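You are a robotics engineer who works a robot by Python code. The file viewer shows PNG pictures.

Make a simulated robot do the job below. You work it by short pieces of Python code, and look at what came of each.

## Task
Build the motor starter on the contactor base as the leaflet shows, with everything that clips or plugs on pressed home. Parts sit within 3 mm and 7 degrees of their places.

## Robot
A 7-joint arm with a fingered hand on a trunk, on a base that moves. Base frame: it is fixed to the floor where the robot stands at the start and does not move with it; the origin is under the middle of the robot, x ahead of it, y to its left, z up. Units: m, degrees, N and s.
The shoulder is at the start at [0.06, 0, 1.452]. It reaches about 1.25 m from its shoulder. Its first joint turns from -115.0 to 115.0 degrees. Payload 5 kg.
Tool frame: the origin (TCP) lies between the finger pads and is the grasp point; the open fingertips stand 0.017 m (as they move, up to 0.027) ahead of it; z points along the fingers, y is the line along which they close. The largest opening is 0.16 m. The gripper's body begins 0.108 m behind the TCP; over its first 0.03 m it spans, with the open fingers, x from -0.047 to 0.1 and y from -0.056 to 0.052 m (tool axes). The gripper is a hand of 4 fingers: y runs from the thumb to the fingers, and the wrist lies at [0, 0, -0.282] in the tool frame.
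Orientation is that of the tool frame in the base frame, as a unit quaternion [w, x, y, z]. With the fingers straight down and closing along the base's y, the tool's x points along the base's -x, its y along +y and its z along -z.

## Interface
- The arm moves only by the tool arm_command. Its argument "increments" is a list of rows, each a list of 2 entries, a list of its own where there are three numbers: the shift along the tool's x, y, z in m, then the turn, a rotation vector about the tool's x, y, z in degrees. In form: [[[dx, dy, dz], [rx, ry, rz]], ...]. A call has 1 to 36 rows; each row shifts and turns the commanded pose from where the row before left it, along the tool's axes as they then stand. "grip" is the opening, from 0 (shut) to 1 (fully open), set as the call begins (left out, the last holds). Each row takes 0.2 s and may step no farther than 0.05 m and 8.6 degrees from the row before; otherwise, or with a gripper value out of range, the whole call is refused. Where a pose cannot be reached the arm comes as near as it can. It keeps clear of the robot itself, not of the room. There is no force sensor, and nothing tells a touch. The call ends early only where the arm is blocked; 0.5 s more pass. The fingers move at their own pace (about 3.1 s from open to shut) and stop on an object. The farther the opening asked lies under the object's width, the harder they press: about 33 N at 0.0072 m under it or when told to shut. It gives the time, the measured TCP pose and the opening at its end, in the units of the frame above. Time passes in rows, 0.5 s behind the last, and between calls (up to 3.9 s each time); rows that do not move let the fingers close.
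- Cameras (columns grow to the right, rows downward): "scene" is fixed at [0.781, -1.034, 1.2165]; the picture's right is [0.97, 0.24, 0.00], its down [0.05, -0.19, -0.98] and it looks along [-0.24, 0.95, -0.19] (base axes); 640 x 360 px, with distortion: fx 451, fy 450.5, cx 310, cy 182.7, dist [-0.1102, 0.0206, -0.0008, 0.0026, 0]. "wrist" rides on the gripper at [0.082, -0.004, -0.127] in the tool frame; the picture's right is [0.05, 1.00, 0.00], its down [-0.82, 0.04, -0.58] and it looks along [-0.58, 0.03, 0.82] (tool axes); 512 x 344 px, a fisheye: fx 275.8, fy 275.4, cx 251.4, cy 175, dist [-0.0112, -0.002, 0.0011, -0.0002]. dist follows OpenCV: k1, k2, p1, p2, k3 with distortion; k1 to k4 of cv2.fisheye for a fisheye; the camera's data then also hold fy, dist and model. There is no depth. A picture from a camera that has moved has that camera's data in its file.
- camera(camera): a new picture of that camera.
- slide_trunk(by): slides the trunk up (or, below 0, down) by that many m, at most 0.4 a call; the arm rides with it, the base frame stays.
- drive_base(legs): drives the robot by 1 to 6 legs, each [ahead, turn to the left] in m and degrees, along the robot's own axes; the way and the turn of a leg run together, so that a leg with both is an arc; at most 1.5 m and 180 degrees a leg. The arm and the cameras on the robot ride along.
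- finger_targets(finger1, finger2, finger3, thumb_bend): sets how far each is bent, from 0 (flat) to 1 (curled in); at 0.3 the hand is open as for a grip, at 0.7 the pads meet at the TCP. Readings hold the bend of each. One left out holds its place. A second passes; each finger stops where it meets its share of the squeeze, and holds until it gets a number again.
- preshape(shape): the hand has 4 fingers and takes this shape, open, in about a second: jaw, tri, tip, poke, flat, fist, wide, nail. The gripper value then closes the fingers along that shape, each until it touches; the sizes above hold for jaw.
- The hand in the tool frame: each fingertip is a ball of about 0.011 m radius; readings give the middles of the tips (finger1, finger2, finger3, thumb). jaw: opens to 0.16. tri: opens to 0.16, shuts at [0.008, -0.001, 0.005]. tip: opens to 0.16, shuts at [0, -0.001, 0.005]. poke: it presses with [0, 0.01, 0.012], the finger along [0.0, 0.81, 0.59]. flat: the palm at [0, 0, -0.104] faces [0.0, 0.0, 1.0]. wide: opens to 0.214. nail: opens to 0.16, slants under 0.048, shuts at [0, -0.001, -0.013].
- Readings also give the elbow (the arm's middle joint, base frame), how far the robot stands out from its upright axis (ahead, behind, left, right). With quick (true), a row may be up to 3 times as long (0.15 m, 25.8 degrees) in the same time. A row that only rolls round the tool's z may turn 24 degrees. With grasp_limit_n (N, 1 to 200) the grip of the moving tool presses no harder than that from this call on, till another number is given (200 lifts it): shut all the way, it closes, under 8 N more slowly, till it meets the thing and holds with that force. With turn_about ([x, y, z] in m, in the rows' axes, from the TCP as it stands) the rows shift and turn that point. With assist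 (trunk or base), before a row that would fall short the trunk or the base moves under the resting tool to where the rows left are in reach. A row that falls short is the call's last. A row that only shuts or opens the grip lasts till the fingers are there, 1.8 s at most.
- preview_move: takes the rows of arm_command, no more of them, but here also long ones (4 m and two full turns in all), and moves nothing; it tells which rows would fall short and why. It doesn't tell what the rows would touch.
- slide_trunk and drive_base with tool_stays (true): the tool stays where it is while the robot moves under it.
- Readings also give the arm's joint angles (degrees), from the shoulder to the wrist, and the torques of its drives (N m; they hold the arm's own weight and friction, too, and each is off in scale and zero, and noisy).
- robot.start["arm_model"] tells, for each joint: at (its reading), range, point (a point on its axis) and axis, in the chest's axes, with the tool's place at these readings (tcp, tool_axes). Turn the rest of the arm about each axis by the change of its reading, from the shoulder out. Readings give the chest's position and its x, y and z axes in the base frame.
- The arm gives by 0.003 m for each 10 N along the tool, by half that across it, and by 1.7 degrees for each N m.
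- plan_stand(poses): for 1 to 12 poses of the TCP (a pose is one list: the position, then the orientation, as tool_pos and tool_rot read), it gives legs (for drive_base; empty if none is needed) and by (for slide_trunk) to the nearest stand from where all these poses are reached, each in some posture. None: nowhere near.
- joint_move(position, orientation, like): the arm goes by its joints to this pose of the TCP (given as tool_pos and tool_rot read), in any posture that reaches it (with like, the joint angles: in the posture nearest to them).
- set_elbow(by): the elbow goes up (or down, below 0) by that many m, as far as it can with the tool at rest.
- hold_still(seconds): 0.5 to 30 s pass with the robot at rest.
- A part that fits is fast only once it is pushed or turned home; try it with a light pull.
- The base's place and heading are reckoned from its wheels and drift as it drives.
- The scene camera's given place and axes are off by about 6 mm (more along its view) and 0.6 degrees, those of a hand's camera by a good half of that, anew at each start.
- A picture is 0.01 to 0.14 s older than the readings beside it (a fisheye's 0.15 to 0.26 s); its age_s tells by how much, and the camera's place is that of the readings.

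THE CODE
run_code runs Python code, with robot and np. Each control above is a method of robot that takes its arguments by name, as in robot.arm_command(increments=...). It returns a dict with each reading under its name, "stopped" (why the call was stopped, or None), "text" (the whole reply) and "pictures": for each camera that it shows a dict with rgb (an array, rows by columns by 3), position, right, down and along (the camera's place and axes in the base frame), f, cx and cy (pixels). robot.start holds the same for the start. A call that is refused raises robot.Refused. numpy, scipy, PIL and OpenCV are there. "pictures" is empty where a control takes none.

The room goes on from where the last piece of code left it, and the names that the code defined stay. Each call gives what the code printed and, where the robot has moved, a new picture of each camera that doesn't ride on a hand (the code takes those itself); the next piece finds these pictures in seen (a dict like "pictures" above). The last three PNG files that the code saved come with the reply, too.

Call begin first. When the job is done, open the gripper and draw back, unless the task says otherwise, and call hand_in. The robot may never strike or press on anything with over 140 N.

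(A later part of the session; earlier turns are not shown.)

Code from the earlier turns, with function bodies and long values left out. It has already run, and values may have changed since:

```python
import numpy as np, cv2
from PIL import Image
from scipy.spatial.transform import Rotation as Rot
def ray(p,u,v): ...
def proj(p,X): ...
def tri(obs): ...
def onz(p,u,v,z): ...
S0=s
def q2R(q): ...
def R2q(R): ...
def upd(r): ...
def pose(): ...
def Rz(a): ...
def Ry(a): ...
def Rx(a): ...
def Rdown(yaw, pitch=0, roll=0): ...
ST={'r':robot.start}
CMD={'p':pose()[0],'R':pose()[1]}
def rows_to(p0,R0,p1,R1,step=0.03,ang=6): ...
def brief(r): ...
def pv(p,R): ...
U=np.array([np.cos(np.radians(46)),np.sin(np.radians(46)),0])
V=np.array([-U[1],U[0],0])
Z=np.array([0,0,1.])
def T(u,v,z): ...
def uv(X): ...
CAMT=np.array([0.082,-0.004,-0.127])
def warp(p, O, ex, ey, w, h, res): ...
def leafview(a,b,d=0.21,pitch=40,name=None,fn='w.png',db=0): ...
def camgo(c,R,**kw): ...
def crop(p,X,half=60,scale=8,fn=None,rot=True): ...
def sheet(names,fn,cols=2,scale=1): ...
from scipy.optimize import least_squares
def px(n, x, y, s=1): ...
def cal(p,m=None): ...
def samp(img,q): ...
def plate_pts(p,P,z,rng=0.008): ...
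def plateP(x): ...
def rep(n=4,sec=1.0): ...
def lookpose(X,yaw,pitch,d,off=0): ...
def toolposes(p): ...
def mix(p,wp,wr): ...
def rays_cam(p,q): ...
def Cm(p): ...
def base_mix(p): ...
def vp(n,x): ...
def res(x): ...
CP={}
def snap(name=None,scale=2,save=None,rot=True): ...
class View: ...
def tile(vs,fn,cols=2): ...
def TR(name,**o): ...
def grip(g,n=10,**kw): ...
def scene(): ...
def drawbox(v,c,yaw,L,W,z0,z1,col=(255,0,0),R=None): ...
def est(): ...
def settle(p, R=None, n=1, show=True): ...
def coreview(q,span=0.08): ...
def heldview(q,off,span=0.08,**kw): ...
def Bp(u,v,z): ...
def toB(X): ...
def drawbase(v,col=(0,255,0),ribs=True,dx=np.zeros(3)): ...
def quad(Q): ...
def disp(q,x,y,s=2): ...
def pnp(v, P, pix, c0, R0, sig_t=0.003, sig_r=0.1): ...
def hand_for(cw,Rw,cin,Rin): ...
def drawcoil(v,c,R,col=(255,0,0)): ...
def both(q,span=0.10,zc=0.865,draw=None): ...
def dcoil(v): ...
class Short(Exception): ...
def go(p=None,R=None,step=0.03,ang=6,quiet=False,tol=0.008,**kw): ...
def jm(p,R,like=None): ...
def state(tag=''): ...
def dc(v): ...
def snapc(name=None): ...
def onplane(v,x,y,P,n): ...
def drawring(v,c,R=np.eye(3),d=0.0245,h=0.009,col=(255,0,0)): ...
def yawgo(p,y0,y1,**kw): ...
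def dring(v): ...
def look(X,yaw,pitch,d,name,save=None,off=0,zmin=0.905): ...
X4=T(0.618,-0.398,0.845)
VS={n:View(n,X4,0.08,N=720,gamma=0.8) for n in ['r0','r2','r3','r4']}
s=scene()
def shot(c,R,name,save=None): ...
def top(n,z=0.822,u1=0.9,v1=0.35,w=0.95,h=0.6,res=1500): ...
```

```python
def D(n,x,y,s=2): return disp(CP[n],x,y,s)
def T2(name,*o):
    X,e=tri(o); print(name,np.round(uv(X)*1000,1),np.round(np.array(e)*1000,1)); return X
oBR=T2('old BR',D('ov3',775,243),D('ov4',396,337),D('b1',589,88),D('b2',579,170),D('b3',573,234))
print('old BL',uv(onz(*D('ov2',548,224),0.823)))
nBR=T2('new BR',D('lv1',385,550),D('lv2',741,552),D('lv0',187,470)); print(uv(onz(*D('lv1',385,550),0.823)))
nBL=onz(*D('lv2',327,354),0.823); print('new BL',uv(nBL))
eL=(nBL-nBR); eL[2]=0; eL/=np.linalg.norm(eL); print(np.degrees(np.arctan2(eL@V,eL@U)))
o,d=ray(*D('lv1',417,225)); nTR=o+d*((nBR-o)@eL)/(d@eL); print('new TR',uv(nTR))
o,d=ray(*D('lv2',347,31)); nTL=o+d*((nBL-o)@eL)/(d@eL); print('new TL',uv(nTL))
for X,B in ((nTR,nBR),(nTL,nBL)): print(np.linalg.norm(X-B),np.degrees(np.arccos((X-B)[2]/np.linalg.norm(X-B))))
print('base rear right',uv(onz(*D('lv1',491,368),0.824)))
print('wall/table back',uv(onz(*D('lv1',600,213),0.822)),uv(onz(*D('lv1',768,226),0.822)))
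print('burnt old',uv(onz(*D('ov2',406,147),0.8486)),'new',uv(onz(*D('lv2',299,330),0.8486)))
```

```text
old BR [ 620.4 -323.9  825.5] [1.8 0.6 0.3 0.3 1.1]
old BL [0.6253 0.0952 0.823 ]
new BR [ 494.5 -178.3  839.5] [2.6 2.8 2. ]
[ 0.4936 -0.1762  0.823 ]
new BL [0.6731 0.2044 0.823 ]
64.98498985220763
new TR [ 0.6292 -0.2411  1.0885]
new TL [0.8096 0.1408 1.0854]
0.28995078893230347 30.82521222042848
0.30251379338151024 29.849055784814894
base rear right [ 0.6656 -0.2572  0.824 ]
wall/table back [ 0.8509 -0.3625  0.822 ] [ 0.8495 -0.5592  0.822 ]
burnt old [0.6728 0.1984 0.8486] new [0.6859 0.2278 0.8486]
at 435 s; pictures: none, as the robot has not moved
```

```python
OBS={}
def addbox(name,c,R,half): OBS[name]=(np.array(c,float),R,np.array(half,float))
def addtb(name,u,v,z0,z1,lu,lv,yaw=0): addbox(name,T(u,v,(z0+z1)/2),Rz(46+yaw),[lu/2,lv/2,(z1-z0)/2])
def cardframe(BR,ang):
    eL=T(np.cos(np.radians(ang)),np.sin(np.radians(ang)),0); eB=np.cross(eL,Z); eU=0.5*eB+0.866*Z; eU/=np.linalg.norm(eU); return eL,eB,eU,np.cross(eL,eU)
def setcard(BR,ang):
    eL,eB,eU,nB=cardframe(BR,ang)
    addbox('card',BR+0.21*eL+0.151*eU+0.0015*nB,np.stack([eL,eU,nB],1),[0.212,0.152,0.002])
    addbox('cardfoot',BR+0.21*eL+0.098*eB+0.001*Z,np.stack([eL,Z,eB],1),[0.212,0.003,0.098])
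    addbox('brace',BR+0.21*eL+0.14*eB+0.09*Z,np.stack([eL,Z,eB],1),[0.15,0.09,0.04])
nBR=T(0.486,-0.174,0.823); oBR=T(0.6215,-0.3245,0.823); setcard(nBR,63.7)
addtb('table',0.5825,0.08,0.78,0.822,0.535,1.28); addtb('wall',0.96,0,0,2.5,0.2,4)
addtb('plate',0.4227,-0.3045,0.82,0.8255,0.174,0.104); addtb('base',0.457,-0.2975,0.82,0.861,0.082,0.057); addtb('stack',0.465,-0.2975,0.82,0.876,0.038,0.031)
addtb('socket',0.465,-0.336,0.82,0.845,0.032,0.02); addtb('yellow',0.4546,-0.42,0.82,0.871,0.03,0.015); addtb('holder',0.4546,-0.42,0.82,0.836,0.04,0.025)
addtb('armature',0.607,-0.393,0.82,0.875,0.046,0.042,-35); addtb('blue',0.805,-0.42,0.82,0.852,0.04,0.045)
addtb('tray',0.46,-0.142,0.82,0.846,0.085,0.125,-19); addtb('cap1',0.395,-0.095,0.82,0.872,0.04,0.04); addtb('cap2',0.59,0.28,0.82,0.872,0.04,0.04)
addtb('relay',0.548,-0.025,0.82,0.885,0.06,0.085,-25); addtb('rack',0.578,0.133,0.82,0.875,0.045,0.2); addtb('fuseboard',0.412,0.133,0.82,0.836,0.115,0.175)
addtb('fuse1',0.41,0.095,0.82,0.875,0.075,0.055); addtb('fuse2',0.41,0.17,0.82,0.875,0.075,0.055); addtb('cover',0.445,0.29,0.82,0.87,0.075,0.075); addtb('burnt',0.686,0.226,0.82,0.852,0.05,0.055)
addtb('lampboard',0.65,0.52,0.82,0.90,0.36,0.36); addtb('lampsign',0.82,0.52,0.82,1.3,0.12,0.4)
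def handpts(tips):
    P=[];tips=np.array(tips)
    for i,t_ in enumerate(tips):
        sg=1 if i<3 else -1; b=np.array([t_[0],0.034*sg,-0.106]); d=t_-b; L=np.linalg.norm(d); n=np.array([0,d[2],-d[1]])/L*sg
        Lt=0.132 if i<3 else 0.128; h=np.sqrt(max((Lt/2)**2-(L/2)**2,0))*0.95
        k1=b+0.42*d+h*n; k2=b+0.80*d+0.7*h*n; r0=0.0115 if i<3 else 0.0145
        for a_,b_ in ((b,k1),(k1,k2),(k2,t_)):
            for s_ in np.linspace(0,1,5): P.append(np.r_[a_+(b_-a_)*s_,r0 if b_ is not t_ else r0-0.001*(1+(i==3))*s_])
    for x in (-0.03,0,0.03):
        for y in (-0.036,0,0.036):
            for z_ in (-0.125,-0.15): P.append([x,y,z_,0.022])
    for x in (0.06,0.09): P.append([x,-0.004,-0.137,0.025])
    for z_ in (-0.2,-0.24,-0.282,-0.32): P.append([0,0,z_,0.06 if z_<-0.22 else 0.04])
    return np.array(P)
def clearance(p,R,tips=None,ignore=()):
    H=handpts(ST['r']['fingertips'] if tips is None else tips); X=p+H[:,:3]@R.T; out={}
    for n,(c,Rb,h) in OBS.items():
        if n in ignore: continue
        d=np.abs((X-c)@Rb)-h; out[n]=float((np.linalg.norm(np.maximum(d,0),axis=1)+np.minimum(d.max(1),0)-H[:,3]).min())
    return out
def pathclear(p0,R0,p1,R1,tips=None,ignore=()):
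    rv=Rot.from_matrix(R0.T@R1).as_rotvec(); n=int(max(2,np.linalg.norm(p1-p0)/0.008,np.degrees(np.linalg.norm(rv))/3)); best={}
    for s_ in np.linspace(0,1,n+1)[1:]:
        for k,d in clearance(p0+(p1-p0)*s_,R0@Rot.from_rotvec(rv*s_).as_matrix(),tips,ignore).items(): best[k]=min(best.get(k,9),d)
    return sorted([(round(d*1000,1),k) for k,d in best.items()])[:4]
class TooNear(Exception): pass
go0=go
def go(p=None,R=None,ignore=(),margin=6,**kw):
    p=CMD['p'] if p is None else np.array(p,float); R=CMD['R'] if R is None else R
    c=pathclear(CMD['p'],CMD['R'],p,R,None,ignore)
    if c[0][0]<margin: raise TooNear(str(c))
    return go0(p,R,**kw)
def cardgrasp(BR,ang,tilt=22,up=0.16,inn=0.02):
    eL,eB,eU,nB=cardframe(BR,ang); a=np.radians(tilt); z_=np.cos(a)*eL-np.sin(a)*eU; x_=np.cos(a)*eU+np.sin(a)*eL
    R=np.stack([x_,np.cross(z_,x_),z_],1); return BR+up*eU+inn*eL+0.0015*nB-R@np.array([0,0,0.005]),R
JT=[[0.03,0.03,0.006],[0,0.03,0.006],[-0.03,0.03,0.006],[0,-0.032,0.004]]
pg0,Rg0=cardgrasp(nBR,63.7,inn=0.026); pg1,Rg1=cardgrasp(oBR,89.3,inn=0.026)
print(uv(pg0),uv(pg1))
print(pathclear(pg0-0.08*Rg0[:,2],Rg0,pg0,Rg0,JT)); print(pathclear(pg0,Rg0,pg1,Rg1,JT,('card','cardfoot','brace'))); print(pathclear(pg1,Rg1,pg1-0.07*Rg1[:,2],Rg1,JT,('card','cardfoot','brace')))
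print(robot.plan_stand(poses=[list(map(float,p_))+R2q(R_) for p_,R_ in [(pg0-0.08*Rg0[:,2],Rg0),(pg0,Rg0),(pg1,Rg1),(pg1-0.07*Rg1[:,2],Rg1)]])['text'])
```

```text
[ 0.5692 -0.1913  0.9624] [ 0.704  -0.3041  0.9624]
[(11.3, 'brace'), (17.5, 'card'), (69.9, 'armature'), (77.9, 'cardfoot')]
[(39.7, 'wall'), (64.2, 'armature'), (71.0, 'blue'), (82.9, 'table')]
[(27.4, 'wall'), (70.7, 'blue'), (85.7, 'table'), (100.5, 'armature')]
legs: [[0.225, 0.0]]
by: -0.1
at 435 s; pictures: scene
```

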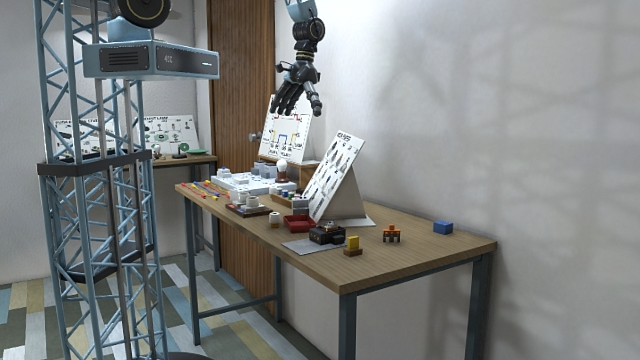

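```python
AM=robot.start['arm_model']; AT=np.array(AM['at']); PT=np.array(AM['point']); AX=np.array(AM['axis']); AX/=np.linalg.norm(AX,axis=1)[:,None]; RG=np.array(AM['range'])
def fk(j,ch=1.4523):
    R=np.eye(3); t=np.zeros(3); pts=[]
    for i in range(7):
        pts.append(R@PT[i]+t); Ri=Rot.from_rotvec(AX[i]*np.radians(j[i]-AT[i])).as_matrix(); t=t+R@(PT[i]-Ri@PT[i]); R=R@Ri
    o=np.array([0,0,ch]); return R@np.array(AM['tcp'])+t+o,R@np.array(AM['tool_axes']).T,np.array(pts)+o
print(fk(ST['r']['joint angles'],ST['r']['chest position'][2])[0],ST['r']['tool_pos'],ST['r']['chest position'])
def ik(p,R,j0,ch=1.4523,mg=4):
    def f(j):
        a,b,_=fk(j,ch); return np.r_[(a-p)*1000,np.degrees(Rot.from_matrix(b@R.T).as_rotvec())*3,(j-j0)*0.002]
    so=least_squares(f,np.clip(j0,RG[:,0]+mg+.1,RG[:,1]-mg-.1),bounds=(RG[:,0]+mg,RG[:,1]-mg),max_nfev=60); return so.x,np.linalg.norm(so.fun[:6])
def cardgrasp(BR,ang,tilt=22,up=0.16,inn=0.026,skew=0):
    eL,eB,eU,nB=cardframe(BR,ang); a=np.radians(tilt); z_=np.cos(a)*eL-np.sin(a)*eU; x_=np.cos(a)*eU+np.sin(a)*eL
    R=np.stack([x_,np.cross(z_,x_),z_],1)@Rx(-skew); return BR+up*eU+inn*eL+0.0015*nB-R@np.array([0,0,0.005]),R
rng=np.random.default_rng(0)
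for tilt,up,skew in [(22,0.16,0),(35,0.12,0),(35,0.12,10),(45,0.12,10),(30,0.13,15),(45,0.14,15)]:
    p1,R1=cardgrasp(oBR,89.3,tilt,up,skew=skew); print(tilt,up,skew,'z',uv(R1[:,2]),pathclear(p1,R1,p1-0.05*R1[:,2],R1,JT,('card','cardfoot','brace')))
    for ch in (1.45,1.3):
        sols=[ik(p,R1,np.array([0,70,0,60,a,b,c]),ch) for p in [p1-0.04*R1[:,2]] for a,b,c in [(-60,90,-60),(60,-90,60),(120,-90,-60),(-120,90,60)]]
        for j,e in sorted(sols,key=lambda x:x[1])[:2]: print('   ',ch,np.round(j),round(e,1))
```

```text
[0.3713 0.3904 1.15  ] [0.3708, 0.3908, 1.1499] [-0.0004, 0.0009, 1.4548]
22 0.16 0 z [-0.176   0.9294 -0.3244] [(30.9, 'wall'), (70.7, 'blue'), (85.6, 'table'), (100.5, 'armature')]
    1.45 [ -2. 108.  45.  14.  -0. 111. -12.] 14.6
    1.45 [ -2. 108.  45.  14.  -0. 111. -12.] 14.6
    1.3 [  1.  90.  30.  35.  17. 110. -11.] 0.0
    1.3 [  6.  94.  53.  35.  -3. 109.  -3.] 0.0
35 0.12 0 z [-0.2768  0.8226 -0.4967] [(13.1, 'wall'), (58.8, 'table'), (59.3, 'blue'), (76.9, 'armature')]
    1.45 [ -7. 107.  34.  12.  -0. 111. -17.] 3.8
    1.45 [ -7. 107.  34.  12.  -0. 111. -17.] 3.8
    1.3 [ -1.  85.  26.  43.  10. 103. -16.] 0.0
    1.3 [  5.  90.  49.  43. -11. 103.  -6.] 0.0
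35 0.12 10 z [-0.1222  0.8083 -0.576 ] [(64.4, 'table'), (71.1, 'wall'), (71.6, 'blue'), (73.9, 'armature')]
    1.45 [  4.  94.  34.  45.   0.  86. -17.] 0.0
    1.45 [  2.  93.  28.  45.   6.  87. -19.] 0.0
    1.3 [  6.  78.  32.  59.   7.  86. -14.] 0.0
    1.3 [  20.  100.   82.   59.  138.  -95. -168.] 0.0
45 0.12 10 z [-0.1893  0.6987 -0.6899] [(45.9, 'wall'), (68.8, 'table'), (78.2, 'blue'), (79.5, 'armature')]
    1.45 [  2.  89.  32.  51.  -5.  81. -16.] 0.0
    1.45 [  5.  91.  40.  51. -13.  81. -12.] 0.0
    1.3 [  3.  74.  30.  62.   2.  83. -14.] 0.0
    1.3 [  18.   95.   79.   62.  134.  -93. -168.] 0.0
30 0.13 15 z [-0.0071  0.8367 -0.5477] [(72.7, 'table'), (76.8, 'armature'), (78.6, 'blue'), (87.6, 'wall')]
    1.45 [  8.  92.  35.  51.   4.  80. -17.] 0.0
    1.45 [  17.  125.  116.   51.  102. -103. -168.] 0.0
    1.3 [  24.   98.   78.   65.  145.  -87. -168.] 0.0
    1.3 [ 10.  77.  33.  65.  11.  81. -15.] 0.0
45 0.14 15 z [-0.109   0.6844 -0.7209] [(66.0, 'wall'), (88.2, 'table'), (90.9, 'blue'), (93.1, 'armature')]
    1.45 [  4.  84.  32.  58.  -3.  73. -16.] 0.0
    1.45 [  18.  113.   95.   58.  110.  -94. -168.] 0.0
    1.3 [  5.  70.  30.  67.   4.  77. -14.] 0.0
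    1.3 [  20.   90.   75.   67.  139.  -86. -168.] 0.0
at 435 s; pictures: none, as the robot has not moved
```

```python
go(T(0.42,-0.42,1.2),Rdown(46),quiet=True)
upd(robot.preshape(shape='jaw')); grip(0.22,14,grasp_limit_n=25)
r=upd(robot.slide_trunk(by=-0.12)); CMD['p'],CMD['R']=pose(); print(r['chest position'],r['tool_pos'])
GA=dict(tilt=35,up=0.135,skew=5)
pg0,Rg0=cardgrasp(nBR,63.7,**GA); pg1,Rg1=cardgrasp(oBR,89.3,**GA)
pre=pg0-0.13*Rg0[:,2]
print(uv(pre),pathclear(CMD['p'],CMD['R'],pre,Rg0),pathclear(pre,Rg0,pg0,Rg0))
j=np.array([3,80,28,50,0,90,-15.])
for s_ in np.linspace(1,0,4):
    p_,R_=cardgrasp(nBR+(oBR-nBR)*s_,63.7+25.6*s_,**GA); j,e=ik(p_,R_,j,1.333); print(np.round(j),round(e,1))
jpre,e=ik(pre,Rg0,j,1.333); print(jpre,e); pv(pre,Rg0)
```

```text
[-0.001, 0.0009, 1.3337] [0.5939, 0.0093, 1.0799]
[ 0.5358 -0.2925  1.0118] [(53.6, 'card'), (100.9, 'armature'), (103.9, 'stack'), (111.7, 'base')] [(7.7, 'brace'), (11.2, 'card'), (67.6, 'cardfoot'), (72.2, 'table')]
[  3.  83.  32.  55.   5.  89. -14.] 0.0
[  9.  77.  32.  75.  10.  73. -13.] 0.0
[ 15.  72.  34.  92.  14.  59. -14.] 0.0
[ 22.  70.  36. 106.  19.  45. -16.] 0.0
[ 27.0414  63.5359  34.5214 101.0355  16.9051  58.5293 -14.6427] 2.5877369562690007e-05
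every row is in reach
fingertips at the last pose, as now bent (base frame): [[0.611, 0.214, 1.016], [0.605, 0.193, 0.995], [0.599, 0.173, 0.974], [0.556, 0.179, 1.022]]
at 446 s; pictures: scene
```

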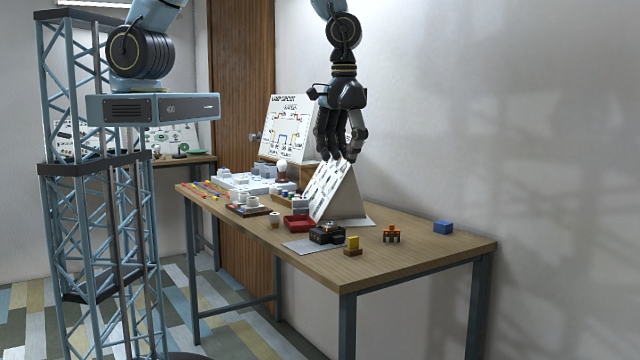

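```python
r=go(pre,Rg0); print(r['joint angles'])
r=go(pg0-0.06*Rg0[:,2],Rg0,step=0.015); upd(robot.hold_still(seconds=0.5)); q=snap('e0',save='w.png')
def drawcard(v,BR,ang,col=(255,0,0)):
    eL,eB,eU,nB=cardframe(BR,ang); P=[BR,BR+0.302*eU,BR+0.302*eU+0.42*eL,BR+0.42*eL]
    for i in range(4): v.line(P[i],P[(i+1)%4],col)
v=View(q,pg0,0.2,N=800,gamma=1.3); drawcard(v,nBR,63.7); v.dot(pg0,(0,255,0)); v.im.save('a.png')
```

```text
t 451.5 uvz [ 0.5377 -0.2923  1.01  ] err mm [ 1.9  0.2 -1.8] rot err [-0.17 -0.02 -0.31] w 0.0353 stop None
[-2.7, 56.8, -5.1, 101.1, 49.9, 74.0, -40.7]
t 452.9 uvz [ 0.5479 -0.2354  0.9736] err mm [-0.1 -0.6 -0.6] rot err [-0.18 -0.1  -0.17] w 0.0353 stop None
at 453 s; pictures: scene, w.png, a.png
```

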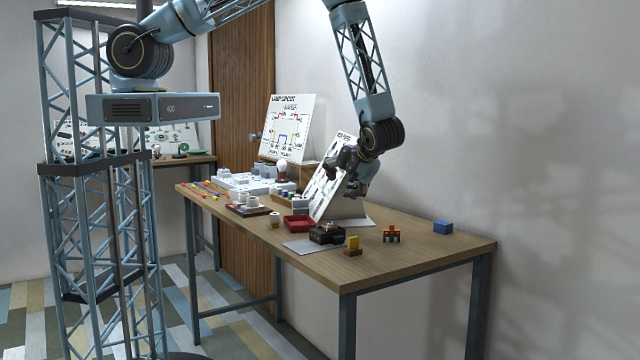

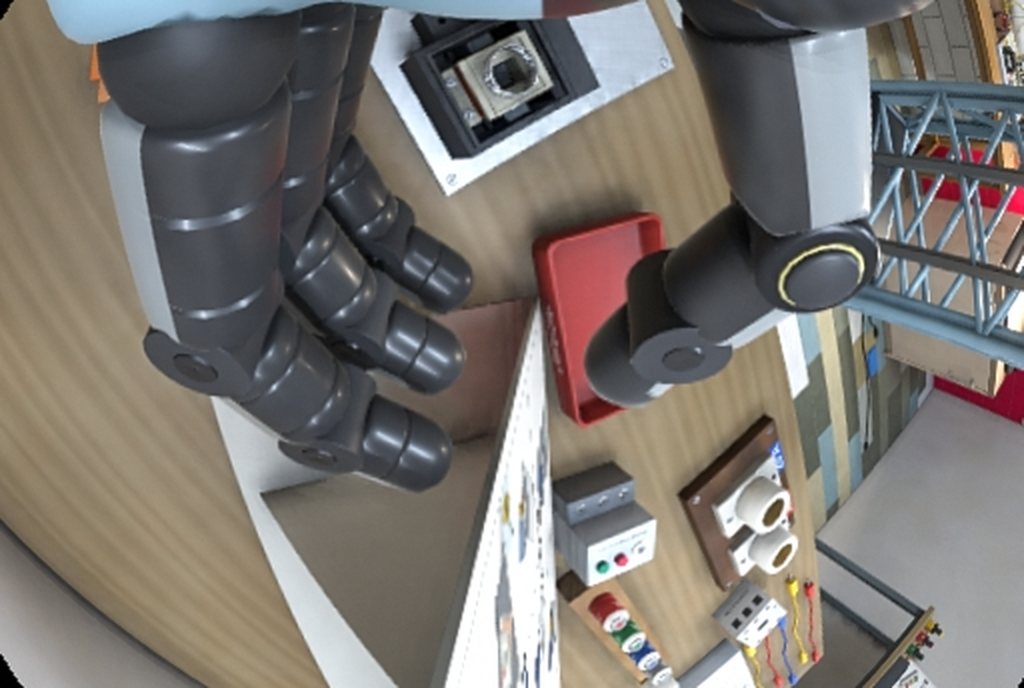

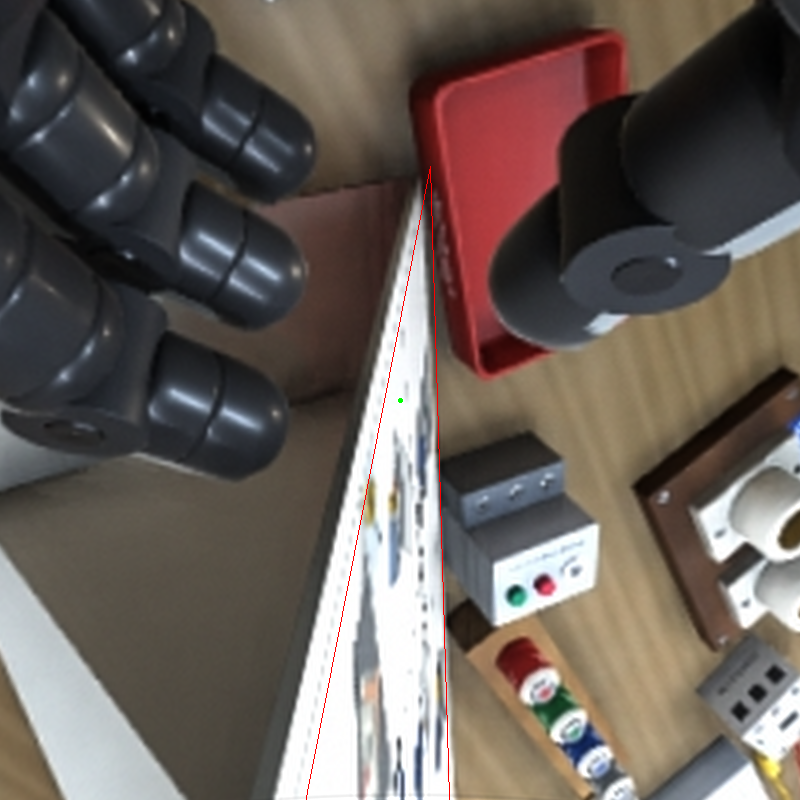

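```python
eL,eB,eU,nB=cardframe(nBR,63.7); nBR=nBR+0.0045*eB; setcard(nBR,63.7)
GA=dict(tilt=35,up=0.135,skew=5,inn=0.029)
pg0,Rg0=cardgrasp(nBR,63.7,**GA)
go(pg0-0.055*Rg0[:,2],Rg0,quiet=True); go(pg0,Rg0,step=0.01,margin=3); upd(robot.hold_still(seconds=0.5)); snap(save='a.png')
r=grip(0,14,grasp_limit_n=25); upd(robot.hold_still(seconds=1)); print(r['gripper_width'],r['fingertips']); snap(save='b.png');
```

```text
t 455.5 uvz [ 0.5645 -0.1842  0.9394] err mm [ 0.8  0.4 -2.5] rot err [-0.21 -0.05 -0.24] w 0.0353 stop None
0.0 [[0.0303, 0.0079, 0.0063], [0.0003, 0.0083, 0.0061], [-0.03, 0.0091, 0.0058], [-0.0002, -0.012, 0.0033]]
at 461 s; pictures: scene, a.png, b.png
```

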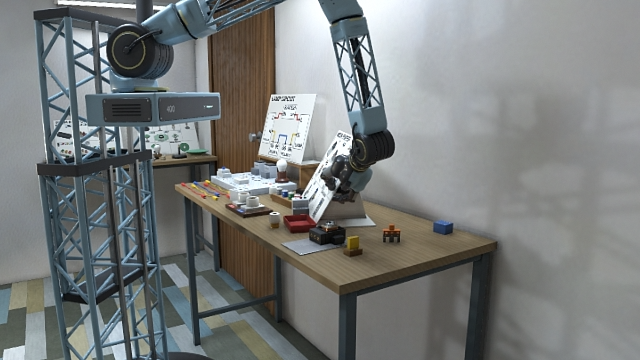

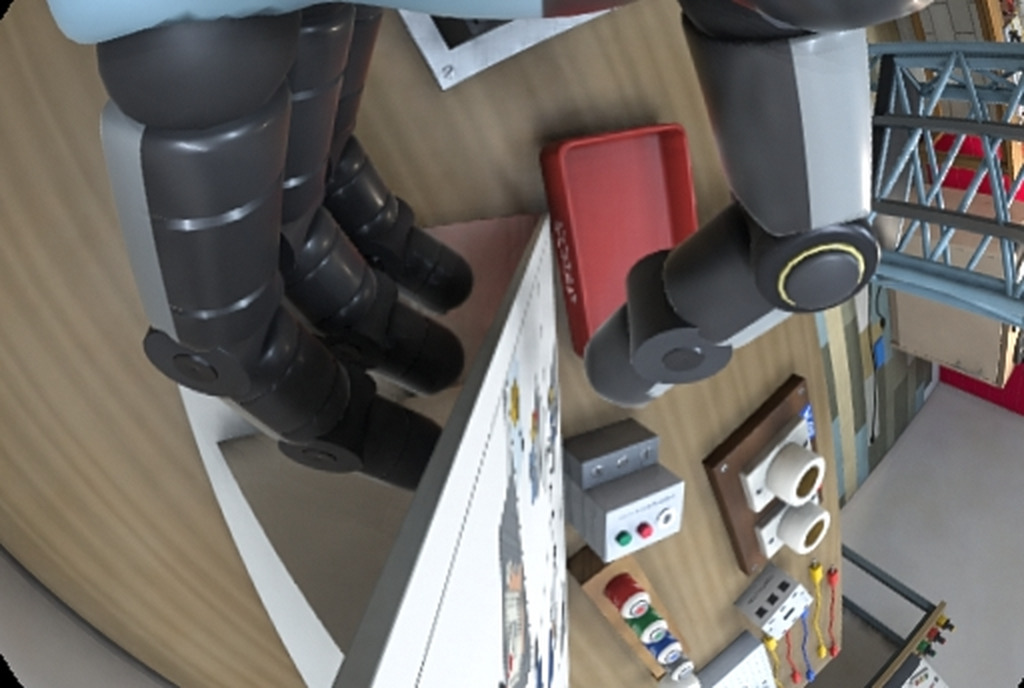

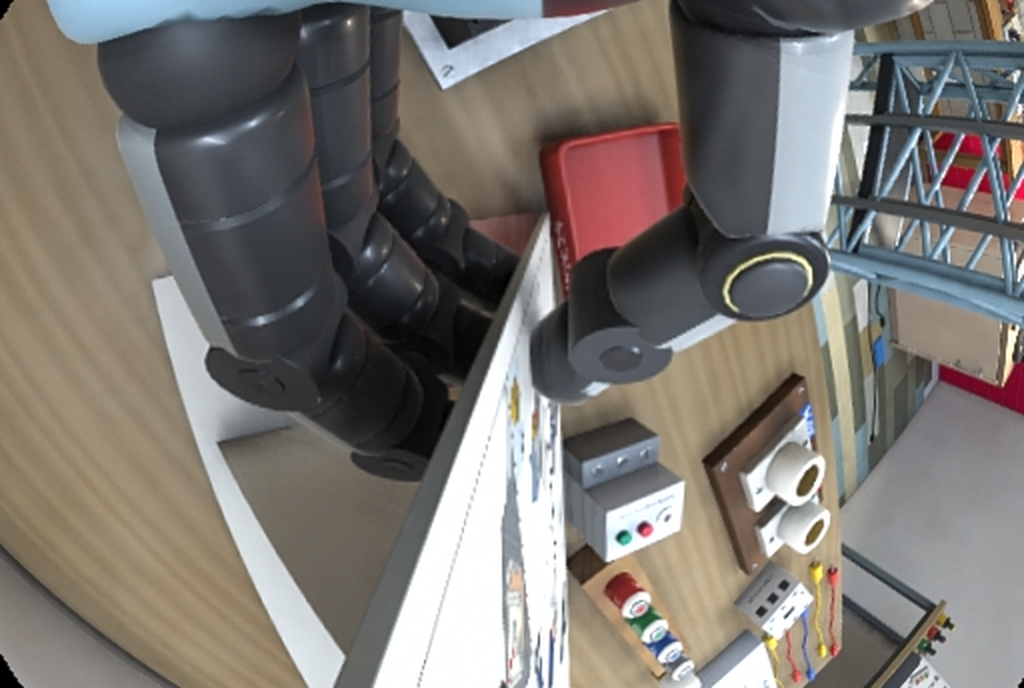

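```python
dA=25.6; Rr=Rz(dA); POLE=np.linalg.solve((np.eye(3)-Rr)[:2,:2],(oBR-Rr@nBR)[:2]); POLE=np.r_[POLE,0]; print(uv(POLE))
IG=('card','cardfoot','brace')
def arc(s0,s1,n):
    rows=[]; p,R=CMD['p'],CMD['R']
    for s_ in np.linspace(s0,s1,n+1)[1:]:
        Q=Rz(dA*s_); p2=POLE+Q@(pg0-POLE)+0.001*Z; R2=Q@Rg0
        assert min(clearance(p2,R2,None,IG).values())>0.008
        rows+=rows_to(p,R,p2,R2); p,R=p2,R2
    r=upd(robot.arm_command(increments=rows)); CMD['p'],CMD['R']=p,R; brief(r); print(r['joint angles'],r['fingertips'],'short' in r['text'])
arc(0,0.45,16); upd(robot.hold_still(seconds=0.5)); snap(save='w.png');
```

```text
[0.8826 0.0391 0.    ]
t 465.0 uvz [ 0.6156 -0.2441  0.9405] err mm [ 0.8 -0.3 -2.4] rot err [-0.48 -0.09 -0.21] w 0.0 stop None
[-10.4, 66.9, -2.6, 86.8, 46.3, 75.9, -37.3] [[0.0303, 0.0079, 0.0063], [0.0003, 0.0083, 0.0061], [-0.0299, 0.009, 0.0047], [-0.0002, -0.012, 0.0033]] False
at 465 s; pictures: scene, w.png
```

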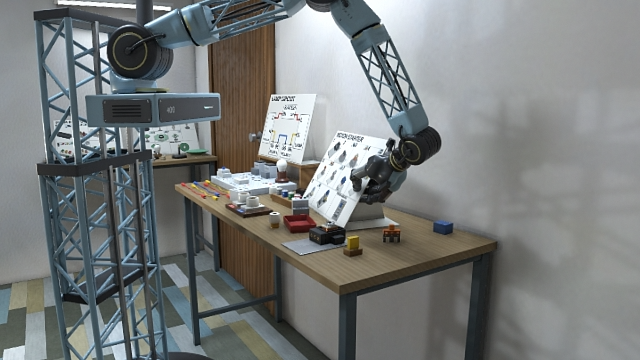

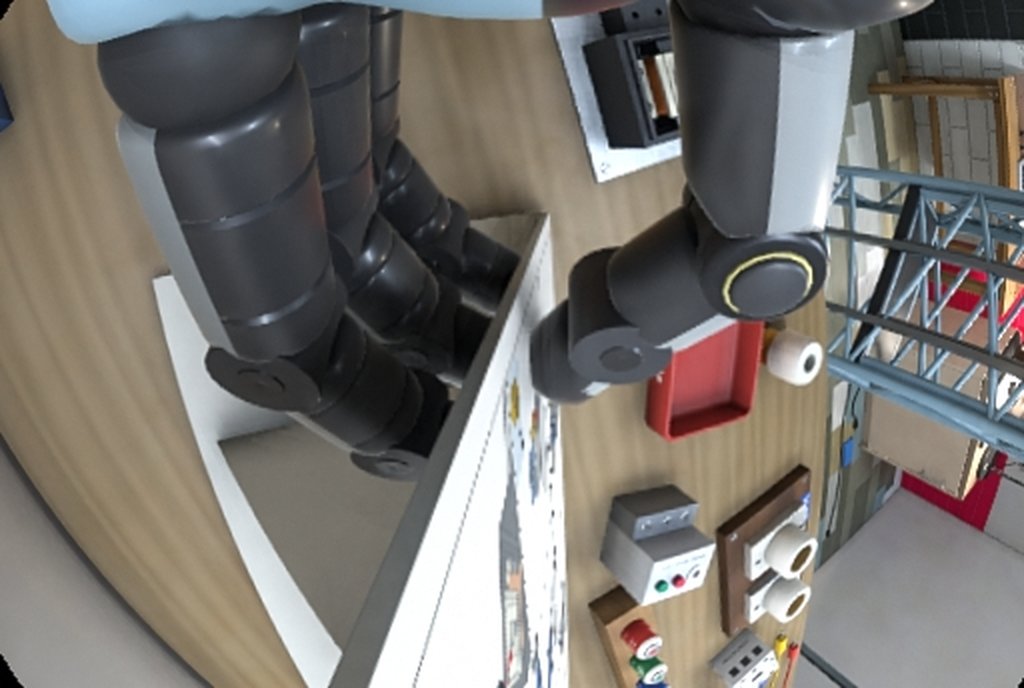

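```python
arc(0.45,1.0,18); upd(robot.hold_still(seconds=0.5)); q=snap(save='w.png'); s=scene()
tile([View(x,T(0.6,-0.15,0.9),0.7,N=760,gamma=0.8) for x in (S0,s)],'a.png',2)
```

```text
t 469.5 uvz [ 0.6929 -0.3002  0.9428] err mm [ 1.3  0.2 -0.1] rot err [-0.41 -0.07 -0.07] w 0.0 stop None
[-13.0, 79.2, -3.4, 55.4, 37.1, 94.6, -30.3] [[0.0303, 0.0079, 0.0063], [0.0003, 0.0083, 0.0061], [-0.0299, 0.009, 0.0047], [-0.0002, -0.012, 0.0033]] False
at 470 s; pictures: scene, w.png, a.png
```

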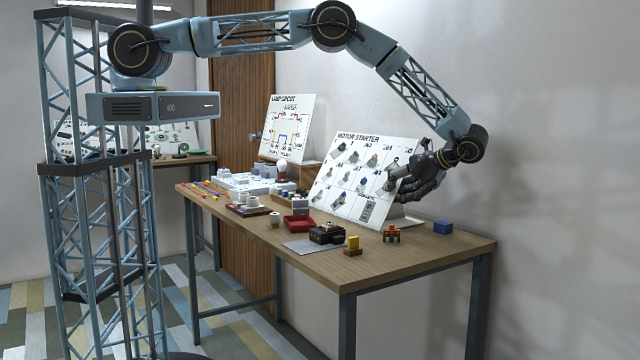

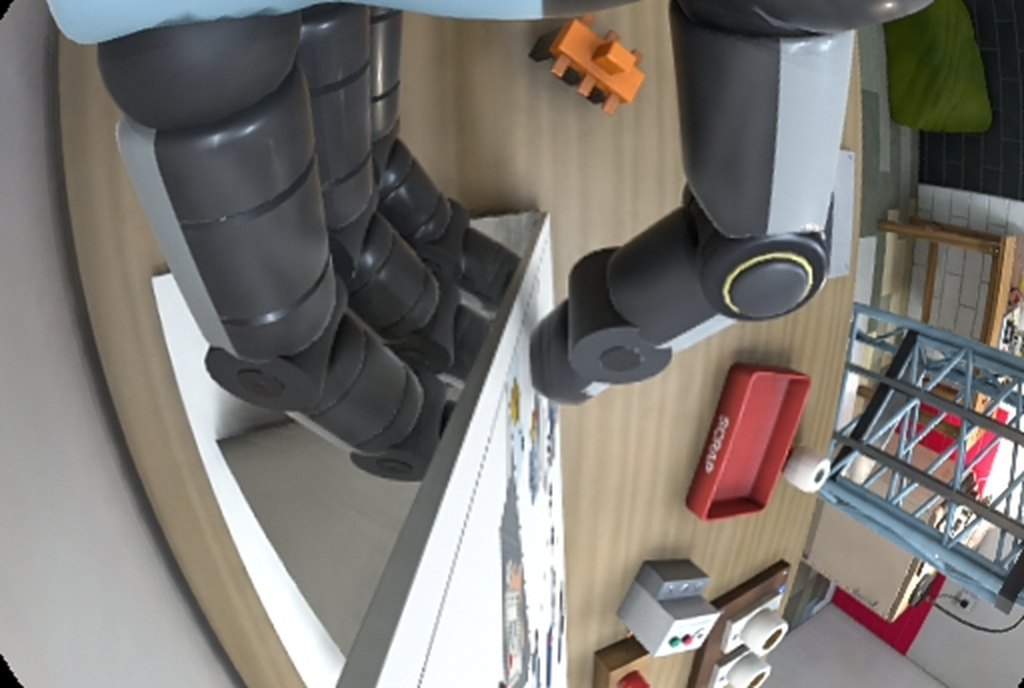

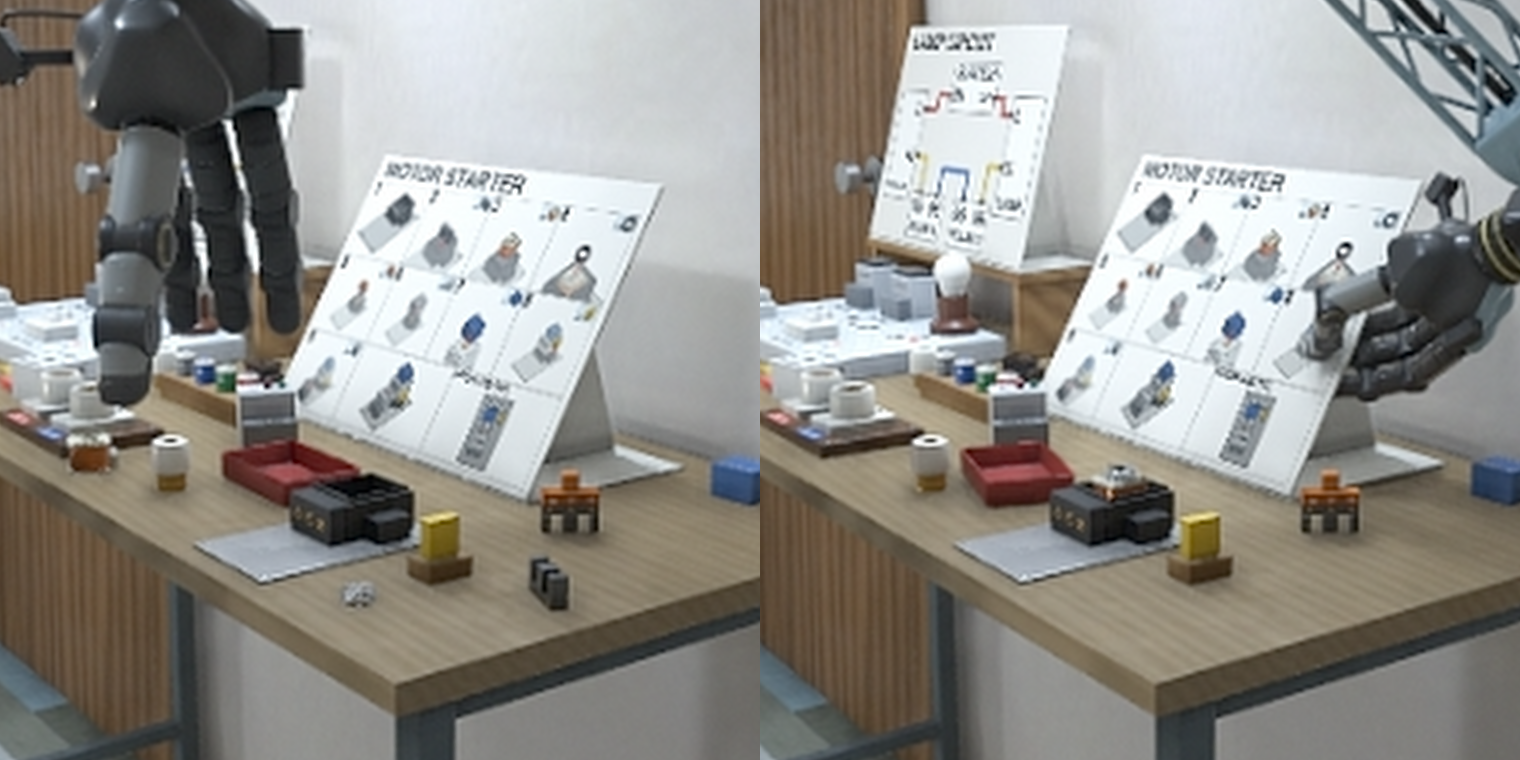

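```python
go0(CMD['p']-0.001*Z,quiet=True); grip(0.2,8); setcard(oBR,89.3)
go(CMD['p']-0.075*CMD['R'][:,2],step=0.012,margin=2)
go(T(0.55,-0.43,1.05),Rdown(-60,5))
r=upd(robot.slide_trunk(by=0.12)); CMD['p'],CMD['R']=pose(); print(r['chest position'])
go(T(0.46,-0.35,1.08),Rdown(-44))
jm(T(0.46,-0.3,1.05),Rdown(0),like=[-15,45,0,125,0,10,-75])
upd(robot.preshape(shape='wide'))
shot(T(0.45,-0.15,1.17),Rdown(46,-20),'ov3b','a.png'); shot(T(0.45,0.1,1.17),Rdown(46,-20),'ov2b','b.png')
tile([top(n,res=800) for n in ['ov2','ov3','ov2b','ov3b']],'c.png',2)
```

```text
t 475.4 uvz [ 0.7079 -0.3601  0.9808] err mm [ 1.3  1.7 -1.4] rot err [-0.42 -0.2  -0.07] w 0.0317 stop None
t 478.2 uvz [ 0.5506 -0.4278  1.0483] err mm [ 0.6  2.2 -1.7] rot err [-0.39 -0.43 -0.04] w 0.0316 stop None
[0.0002, -0.0004, 1.454]
t 481.7 uvz [ 0.4599 -0.3499  1.0833] err mm [-0.1  0.1  3.3] rot err [ 0.11  0.04 -0.16] w 0.0316 stop None
t 483.3 uvz [ 0.4599 -0.3007  1.0486] err mm [-0.1 -0.7 -1.4] rot err [ 0.16 -0.    0.  ] w 0.0316 stop None
[-14.0, 44.4, 0.4, 127.1, -1.5, 8.5, -74.3]
[ 0.4836 -0.146   1.0226]
[0.4836 0.104  1.0226]
at 490 s; pictures: scene, a.png, b.png, c.png
```

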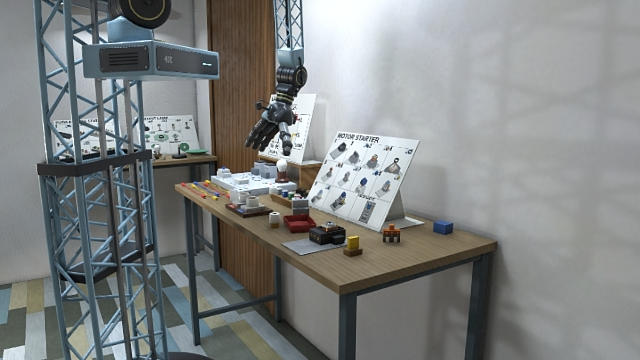

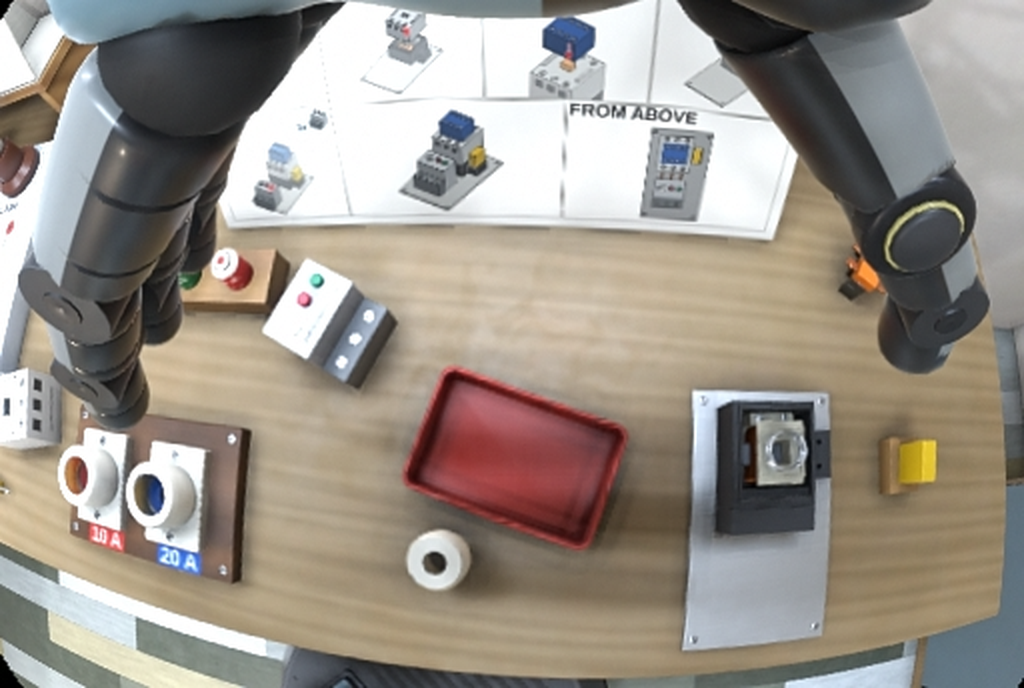

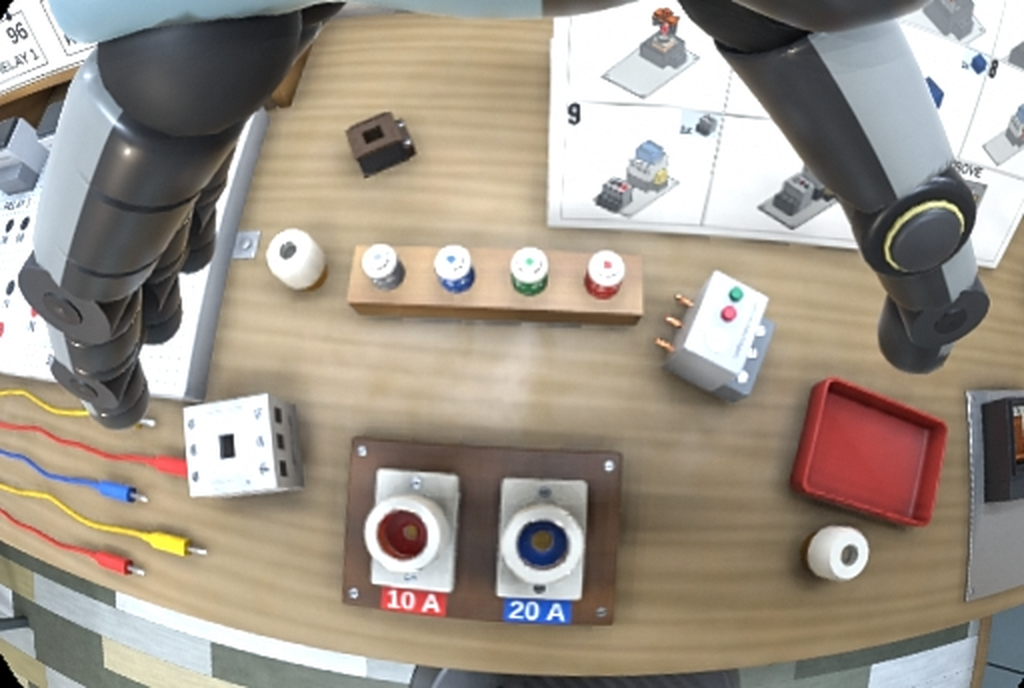

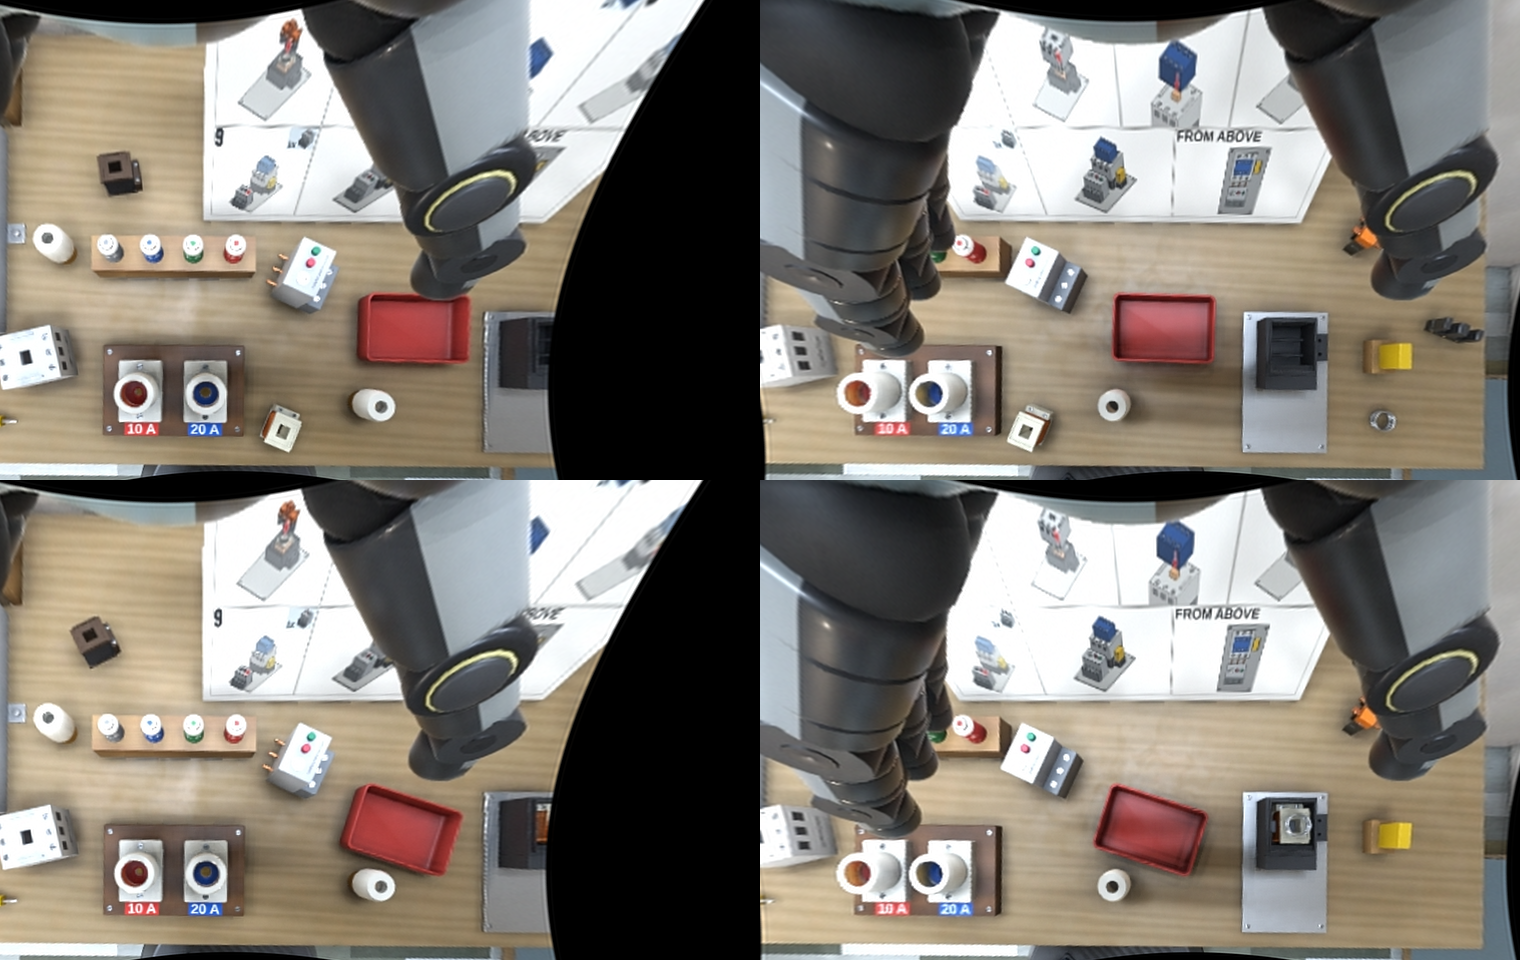

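```python
VS={n:View(n,X4,0.08,N=720,gamma=0.8) for n in ['r0','r2','r3','r4']}
Q=[TR('AL',r0=(266,325),r2=(1012,275),r3=(348,957),r4=(1172,992)),TR('AR',r0=(272,188),r2=(1135,178),r3=(508,962),r4=(1176,1077)),
TR('BR',r0=(692,203),r2=(1415,487),r3=(521,1233),r4=(740,1062)),TR('BL',r0=(700,340),r2=(1284,592),r3=(336,1228),r4=(752,980))]
ARM,AY=quad(Q)
Q2=[TR('sAL',r0=(427,226),r2=(1146,318),r3=(390,925),r4=(1027,878)),TR('sAR',r0=(428,148),r2=(1213,262),r3=(484,927),r4=(1028,926)),
TR('sBR',r0=(560,152),r2=(1300,352),r3=(487,1002),r4=(893,922)),TR('sBL',r0=(560,230),r2=(1226,410),r3=(384,1000),r4=(897,874))]
quad(Q2)
ea=Rz(AY)@np.array([1.,0,0]); eb=np.cross(Z,ea)
for nm,(x,y) in dict(legB=(757,1307),legA=(1160,1316),legBin=(812,1308),midB=(910,1312),midA=(1003,1314),legAin=(1100,1315),yoke=(1050,1200)).items():
    print(nm,Rz(-AY)@(onplane(VS['r4'],x%720,y%720,ARM-0.0065*eb,eb)-ARM)*1000)
for nm,(x,y) in dict(orange=(338,1296),yoke=(420,1362)).items():
    print(nm,Rz(-AY)@(onplane(VS['r3'],x%720,y%720,ARM-0.0228*ea,ea)-ARM)*1000)
for X in [TR('pin',r0=(302,430),r2=(966,372)),TR('pin',r0=(660,438),r2=(1195,632),r3=(238,1212))]: print(Rz(-AY)@(X-ARM)*1000)
```

```text
AL [ 627.  -402.1  855.3] [0.5 0.2 0.5 0.4]
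AR [ 617.2 -416.6  855.2] [0.4 0.1 0.6 0.5]
BR [ 579.8 -390.6  855.7] [0.6 0.5 0.3 0.1]
BL [ 589.7 -376.1  855.5] [0.2 0.8 0.2 0.6]
c [ 603.4201 -396.3284  855.4266] yaw 11.2 11.7 L 45.51598459658357 W 17.58720659883243
sAL [ 611.5 -396.   871. ] [0.5 0.5 0.3 0.3]
sAR [ 606.3 -403.9  870.7] [0.3 0.4 0.6 0.2]
sBR [ 595.3 -396.5  871. ] [0.6 0.3 0.6 0.4]
sBL [ 600.8 -388.4  871.3] [0.3 0.5 0.1 0.6]
c [ 603.4652 -396.2037  871.0247] yaw 11.1 12.2 L 13.198064109516032 W 9.626061187428778
legB [-22.178   -6.5    -33.1777]
legA [ 22.6949  -6.5    -32.7132]
legBin [-16.0565  -6.5    -33.0826]
midB [ -5.1484  -6.5    -33.2219]
midA [  5.2105  -6.5    -33.104 ]
legAin [ 16.0123  -6.5    -32.8298]
yoke [ 10.0384  -6.5    -17.445 ]
orange [-22.8      8.6633  -9.0904]
yoke [-22.8      0.0461 -18.1115]
pin [ 629.2 -392.   849.7] [0.2 0.2]
pin [ 598.6 -370.2  853.2] [0.6 0.7 0.3]
[18.805  18.1912 -5.7007]
[-18.776   18.8121  -2.2123]
at 490 s; pictures: none, as the robot has not moved
```

```python
AY=11.4
addtb('armature',0.6034,-0.3963,0.82,0.8555,0.0455,0.018,AY-46); addtb('stem',0.6034,-0.3963,0.82,0.871,0.013,0.0096,AY-46); addtb('pins',0.6034,-0.3963,0.82,0.852,0.038,0.038,AY-46)
addtb('tray',0.463,-0.141,0.82,0.846,0.085,0.125,-19); addtb('relay',0.542,-0.02,0.82,0.885,0.06,0.085,-25)
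go(T(0.45,-0.3,1.03),Rdown(46),quiet=True); upd(robot.preshape(shape='tip')); grip(0.15,14)
yawgo(T(0.50,-0.42,0.98),46,AY-180)
RA=Rdown(AY-180); pa=np.r_[ARM[:2],0.91]+RA@np.array([0,0.001,0])
go(pa,RA,quiet=True); q=settle(pa)
def drawarm(v,c,R,col=(255,0,0)):
    drawbox(v,c,0,0.0455,0.0176,-0.009,0,col,R=R); drawbox(v,c,0,0.0132,0.0096,0.0156,0.0156,col,R=R)
    for sg in (-1,1): drawbox(v,c+R@np.array([sg*0.0193,0,0]),0,0.006,0.013,-0.0334,-0.009,col,R=R)
v1=View(q,ARM,0.09,N=760,gamma=0.8); drawarm(v1,ARM,Rz(AY))
pa[2]=0.8715; print(pathclear(CMD['p'],RA,pa,RA))
go(pa,step=0.008,quiet=True,ignore=('armature','stem','pins')); q=settle2=None
def settle(show=True):
    upd(robot.hold_still(seconds=0.5)); q=snap()
    if show: print('est-cmd mm',np.round(uv(q['t']-CMD['p'])*1000,1),'rot',np.round(uv(np.degrees(Rot.from_matrix(q['R']@CMD['R'].T).as_rotvec())),2))
    return q
q=settle(); v2=View(q,ARM,0.09,N=760,gamma=0.8); drawarm(v2,ARM,Rz(AY)); tile([v1,v2],'a.png')
```

```text
t 506.5 uvz [ 0.4996 -0.4199  0.9789] err mm [-0.4  0.1 -1.1] rot err [ 0.    0.   -0.04] w 0.0239 stop None
[-27.7, 60.2, -25.8, 109.7, 61.8, 25.5, 33.6]
est-cmd mm [ 0.7  0.2 -0.9] rot [ 0.06 -0.04  0.06]
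[(3.3, 'pins'), (5.3, 'stem'), (5.6, 'armature'), (25.6, 'card')]
est-cmd mm [ 0.7  0.2 -0.7] rot [ 0.02 -0.02  0.04]
at 511 s; pictures: scene, a.png
```

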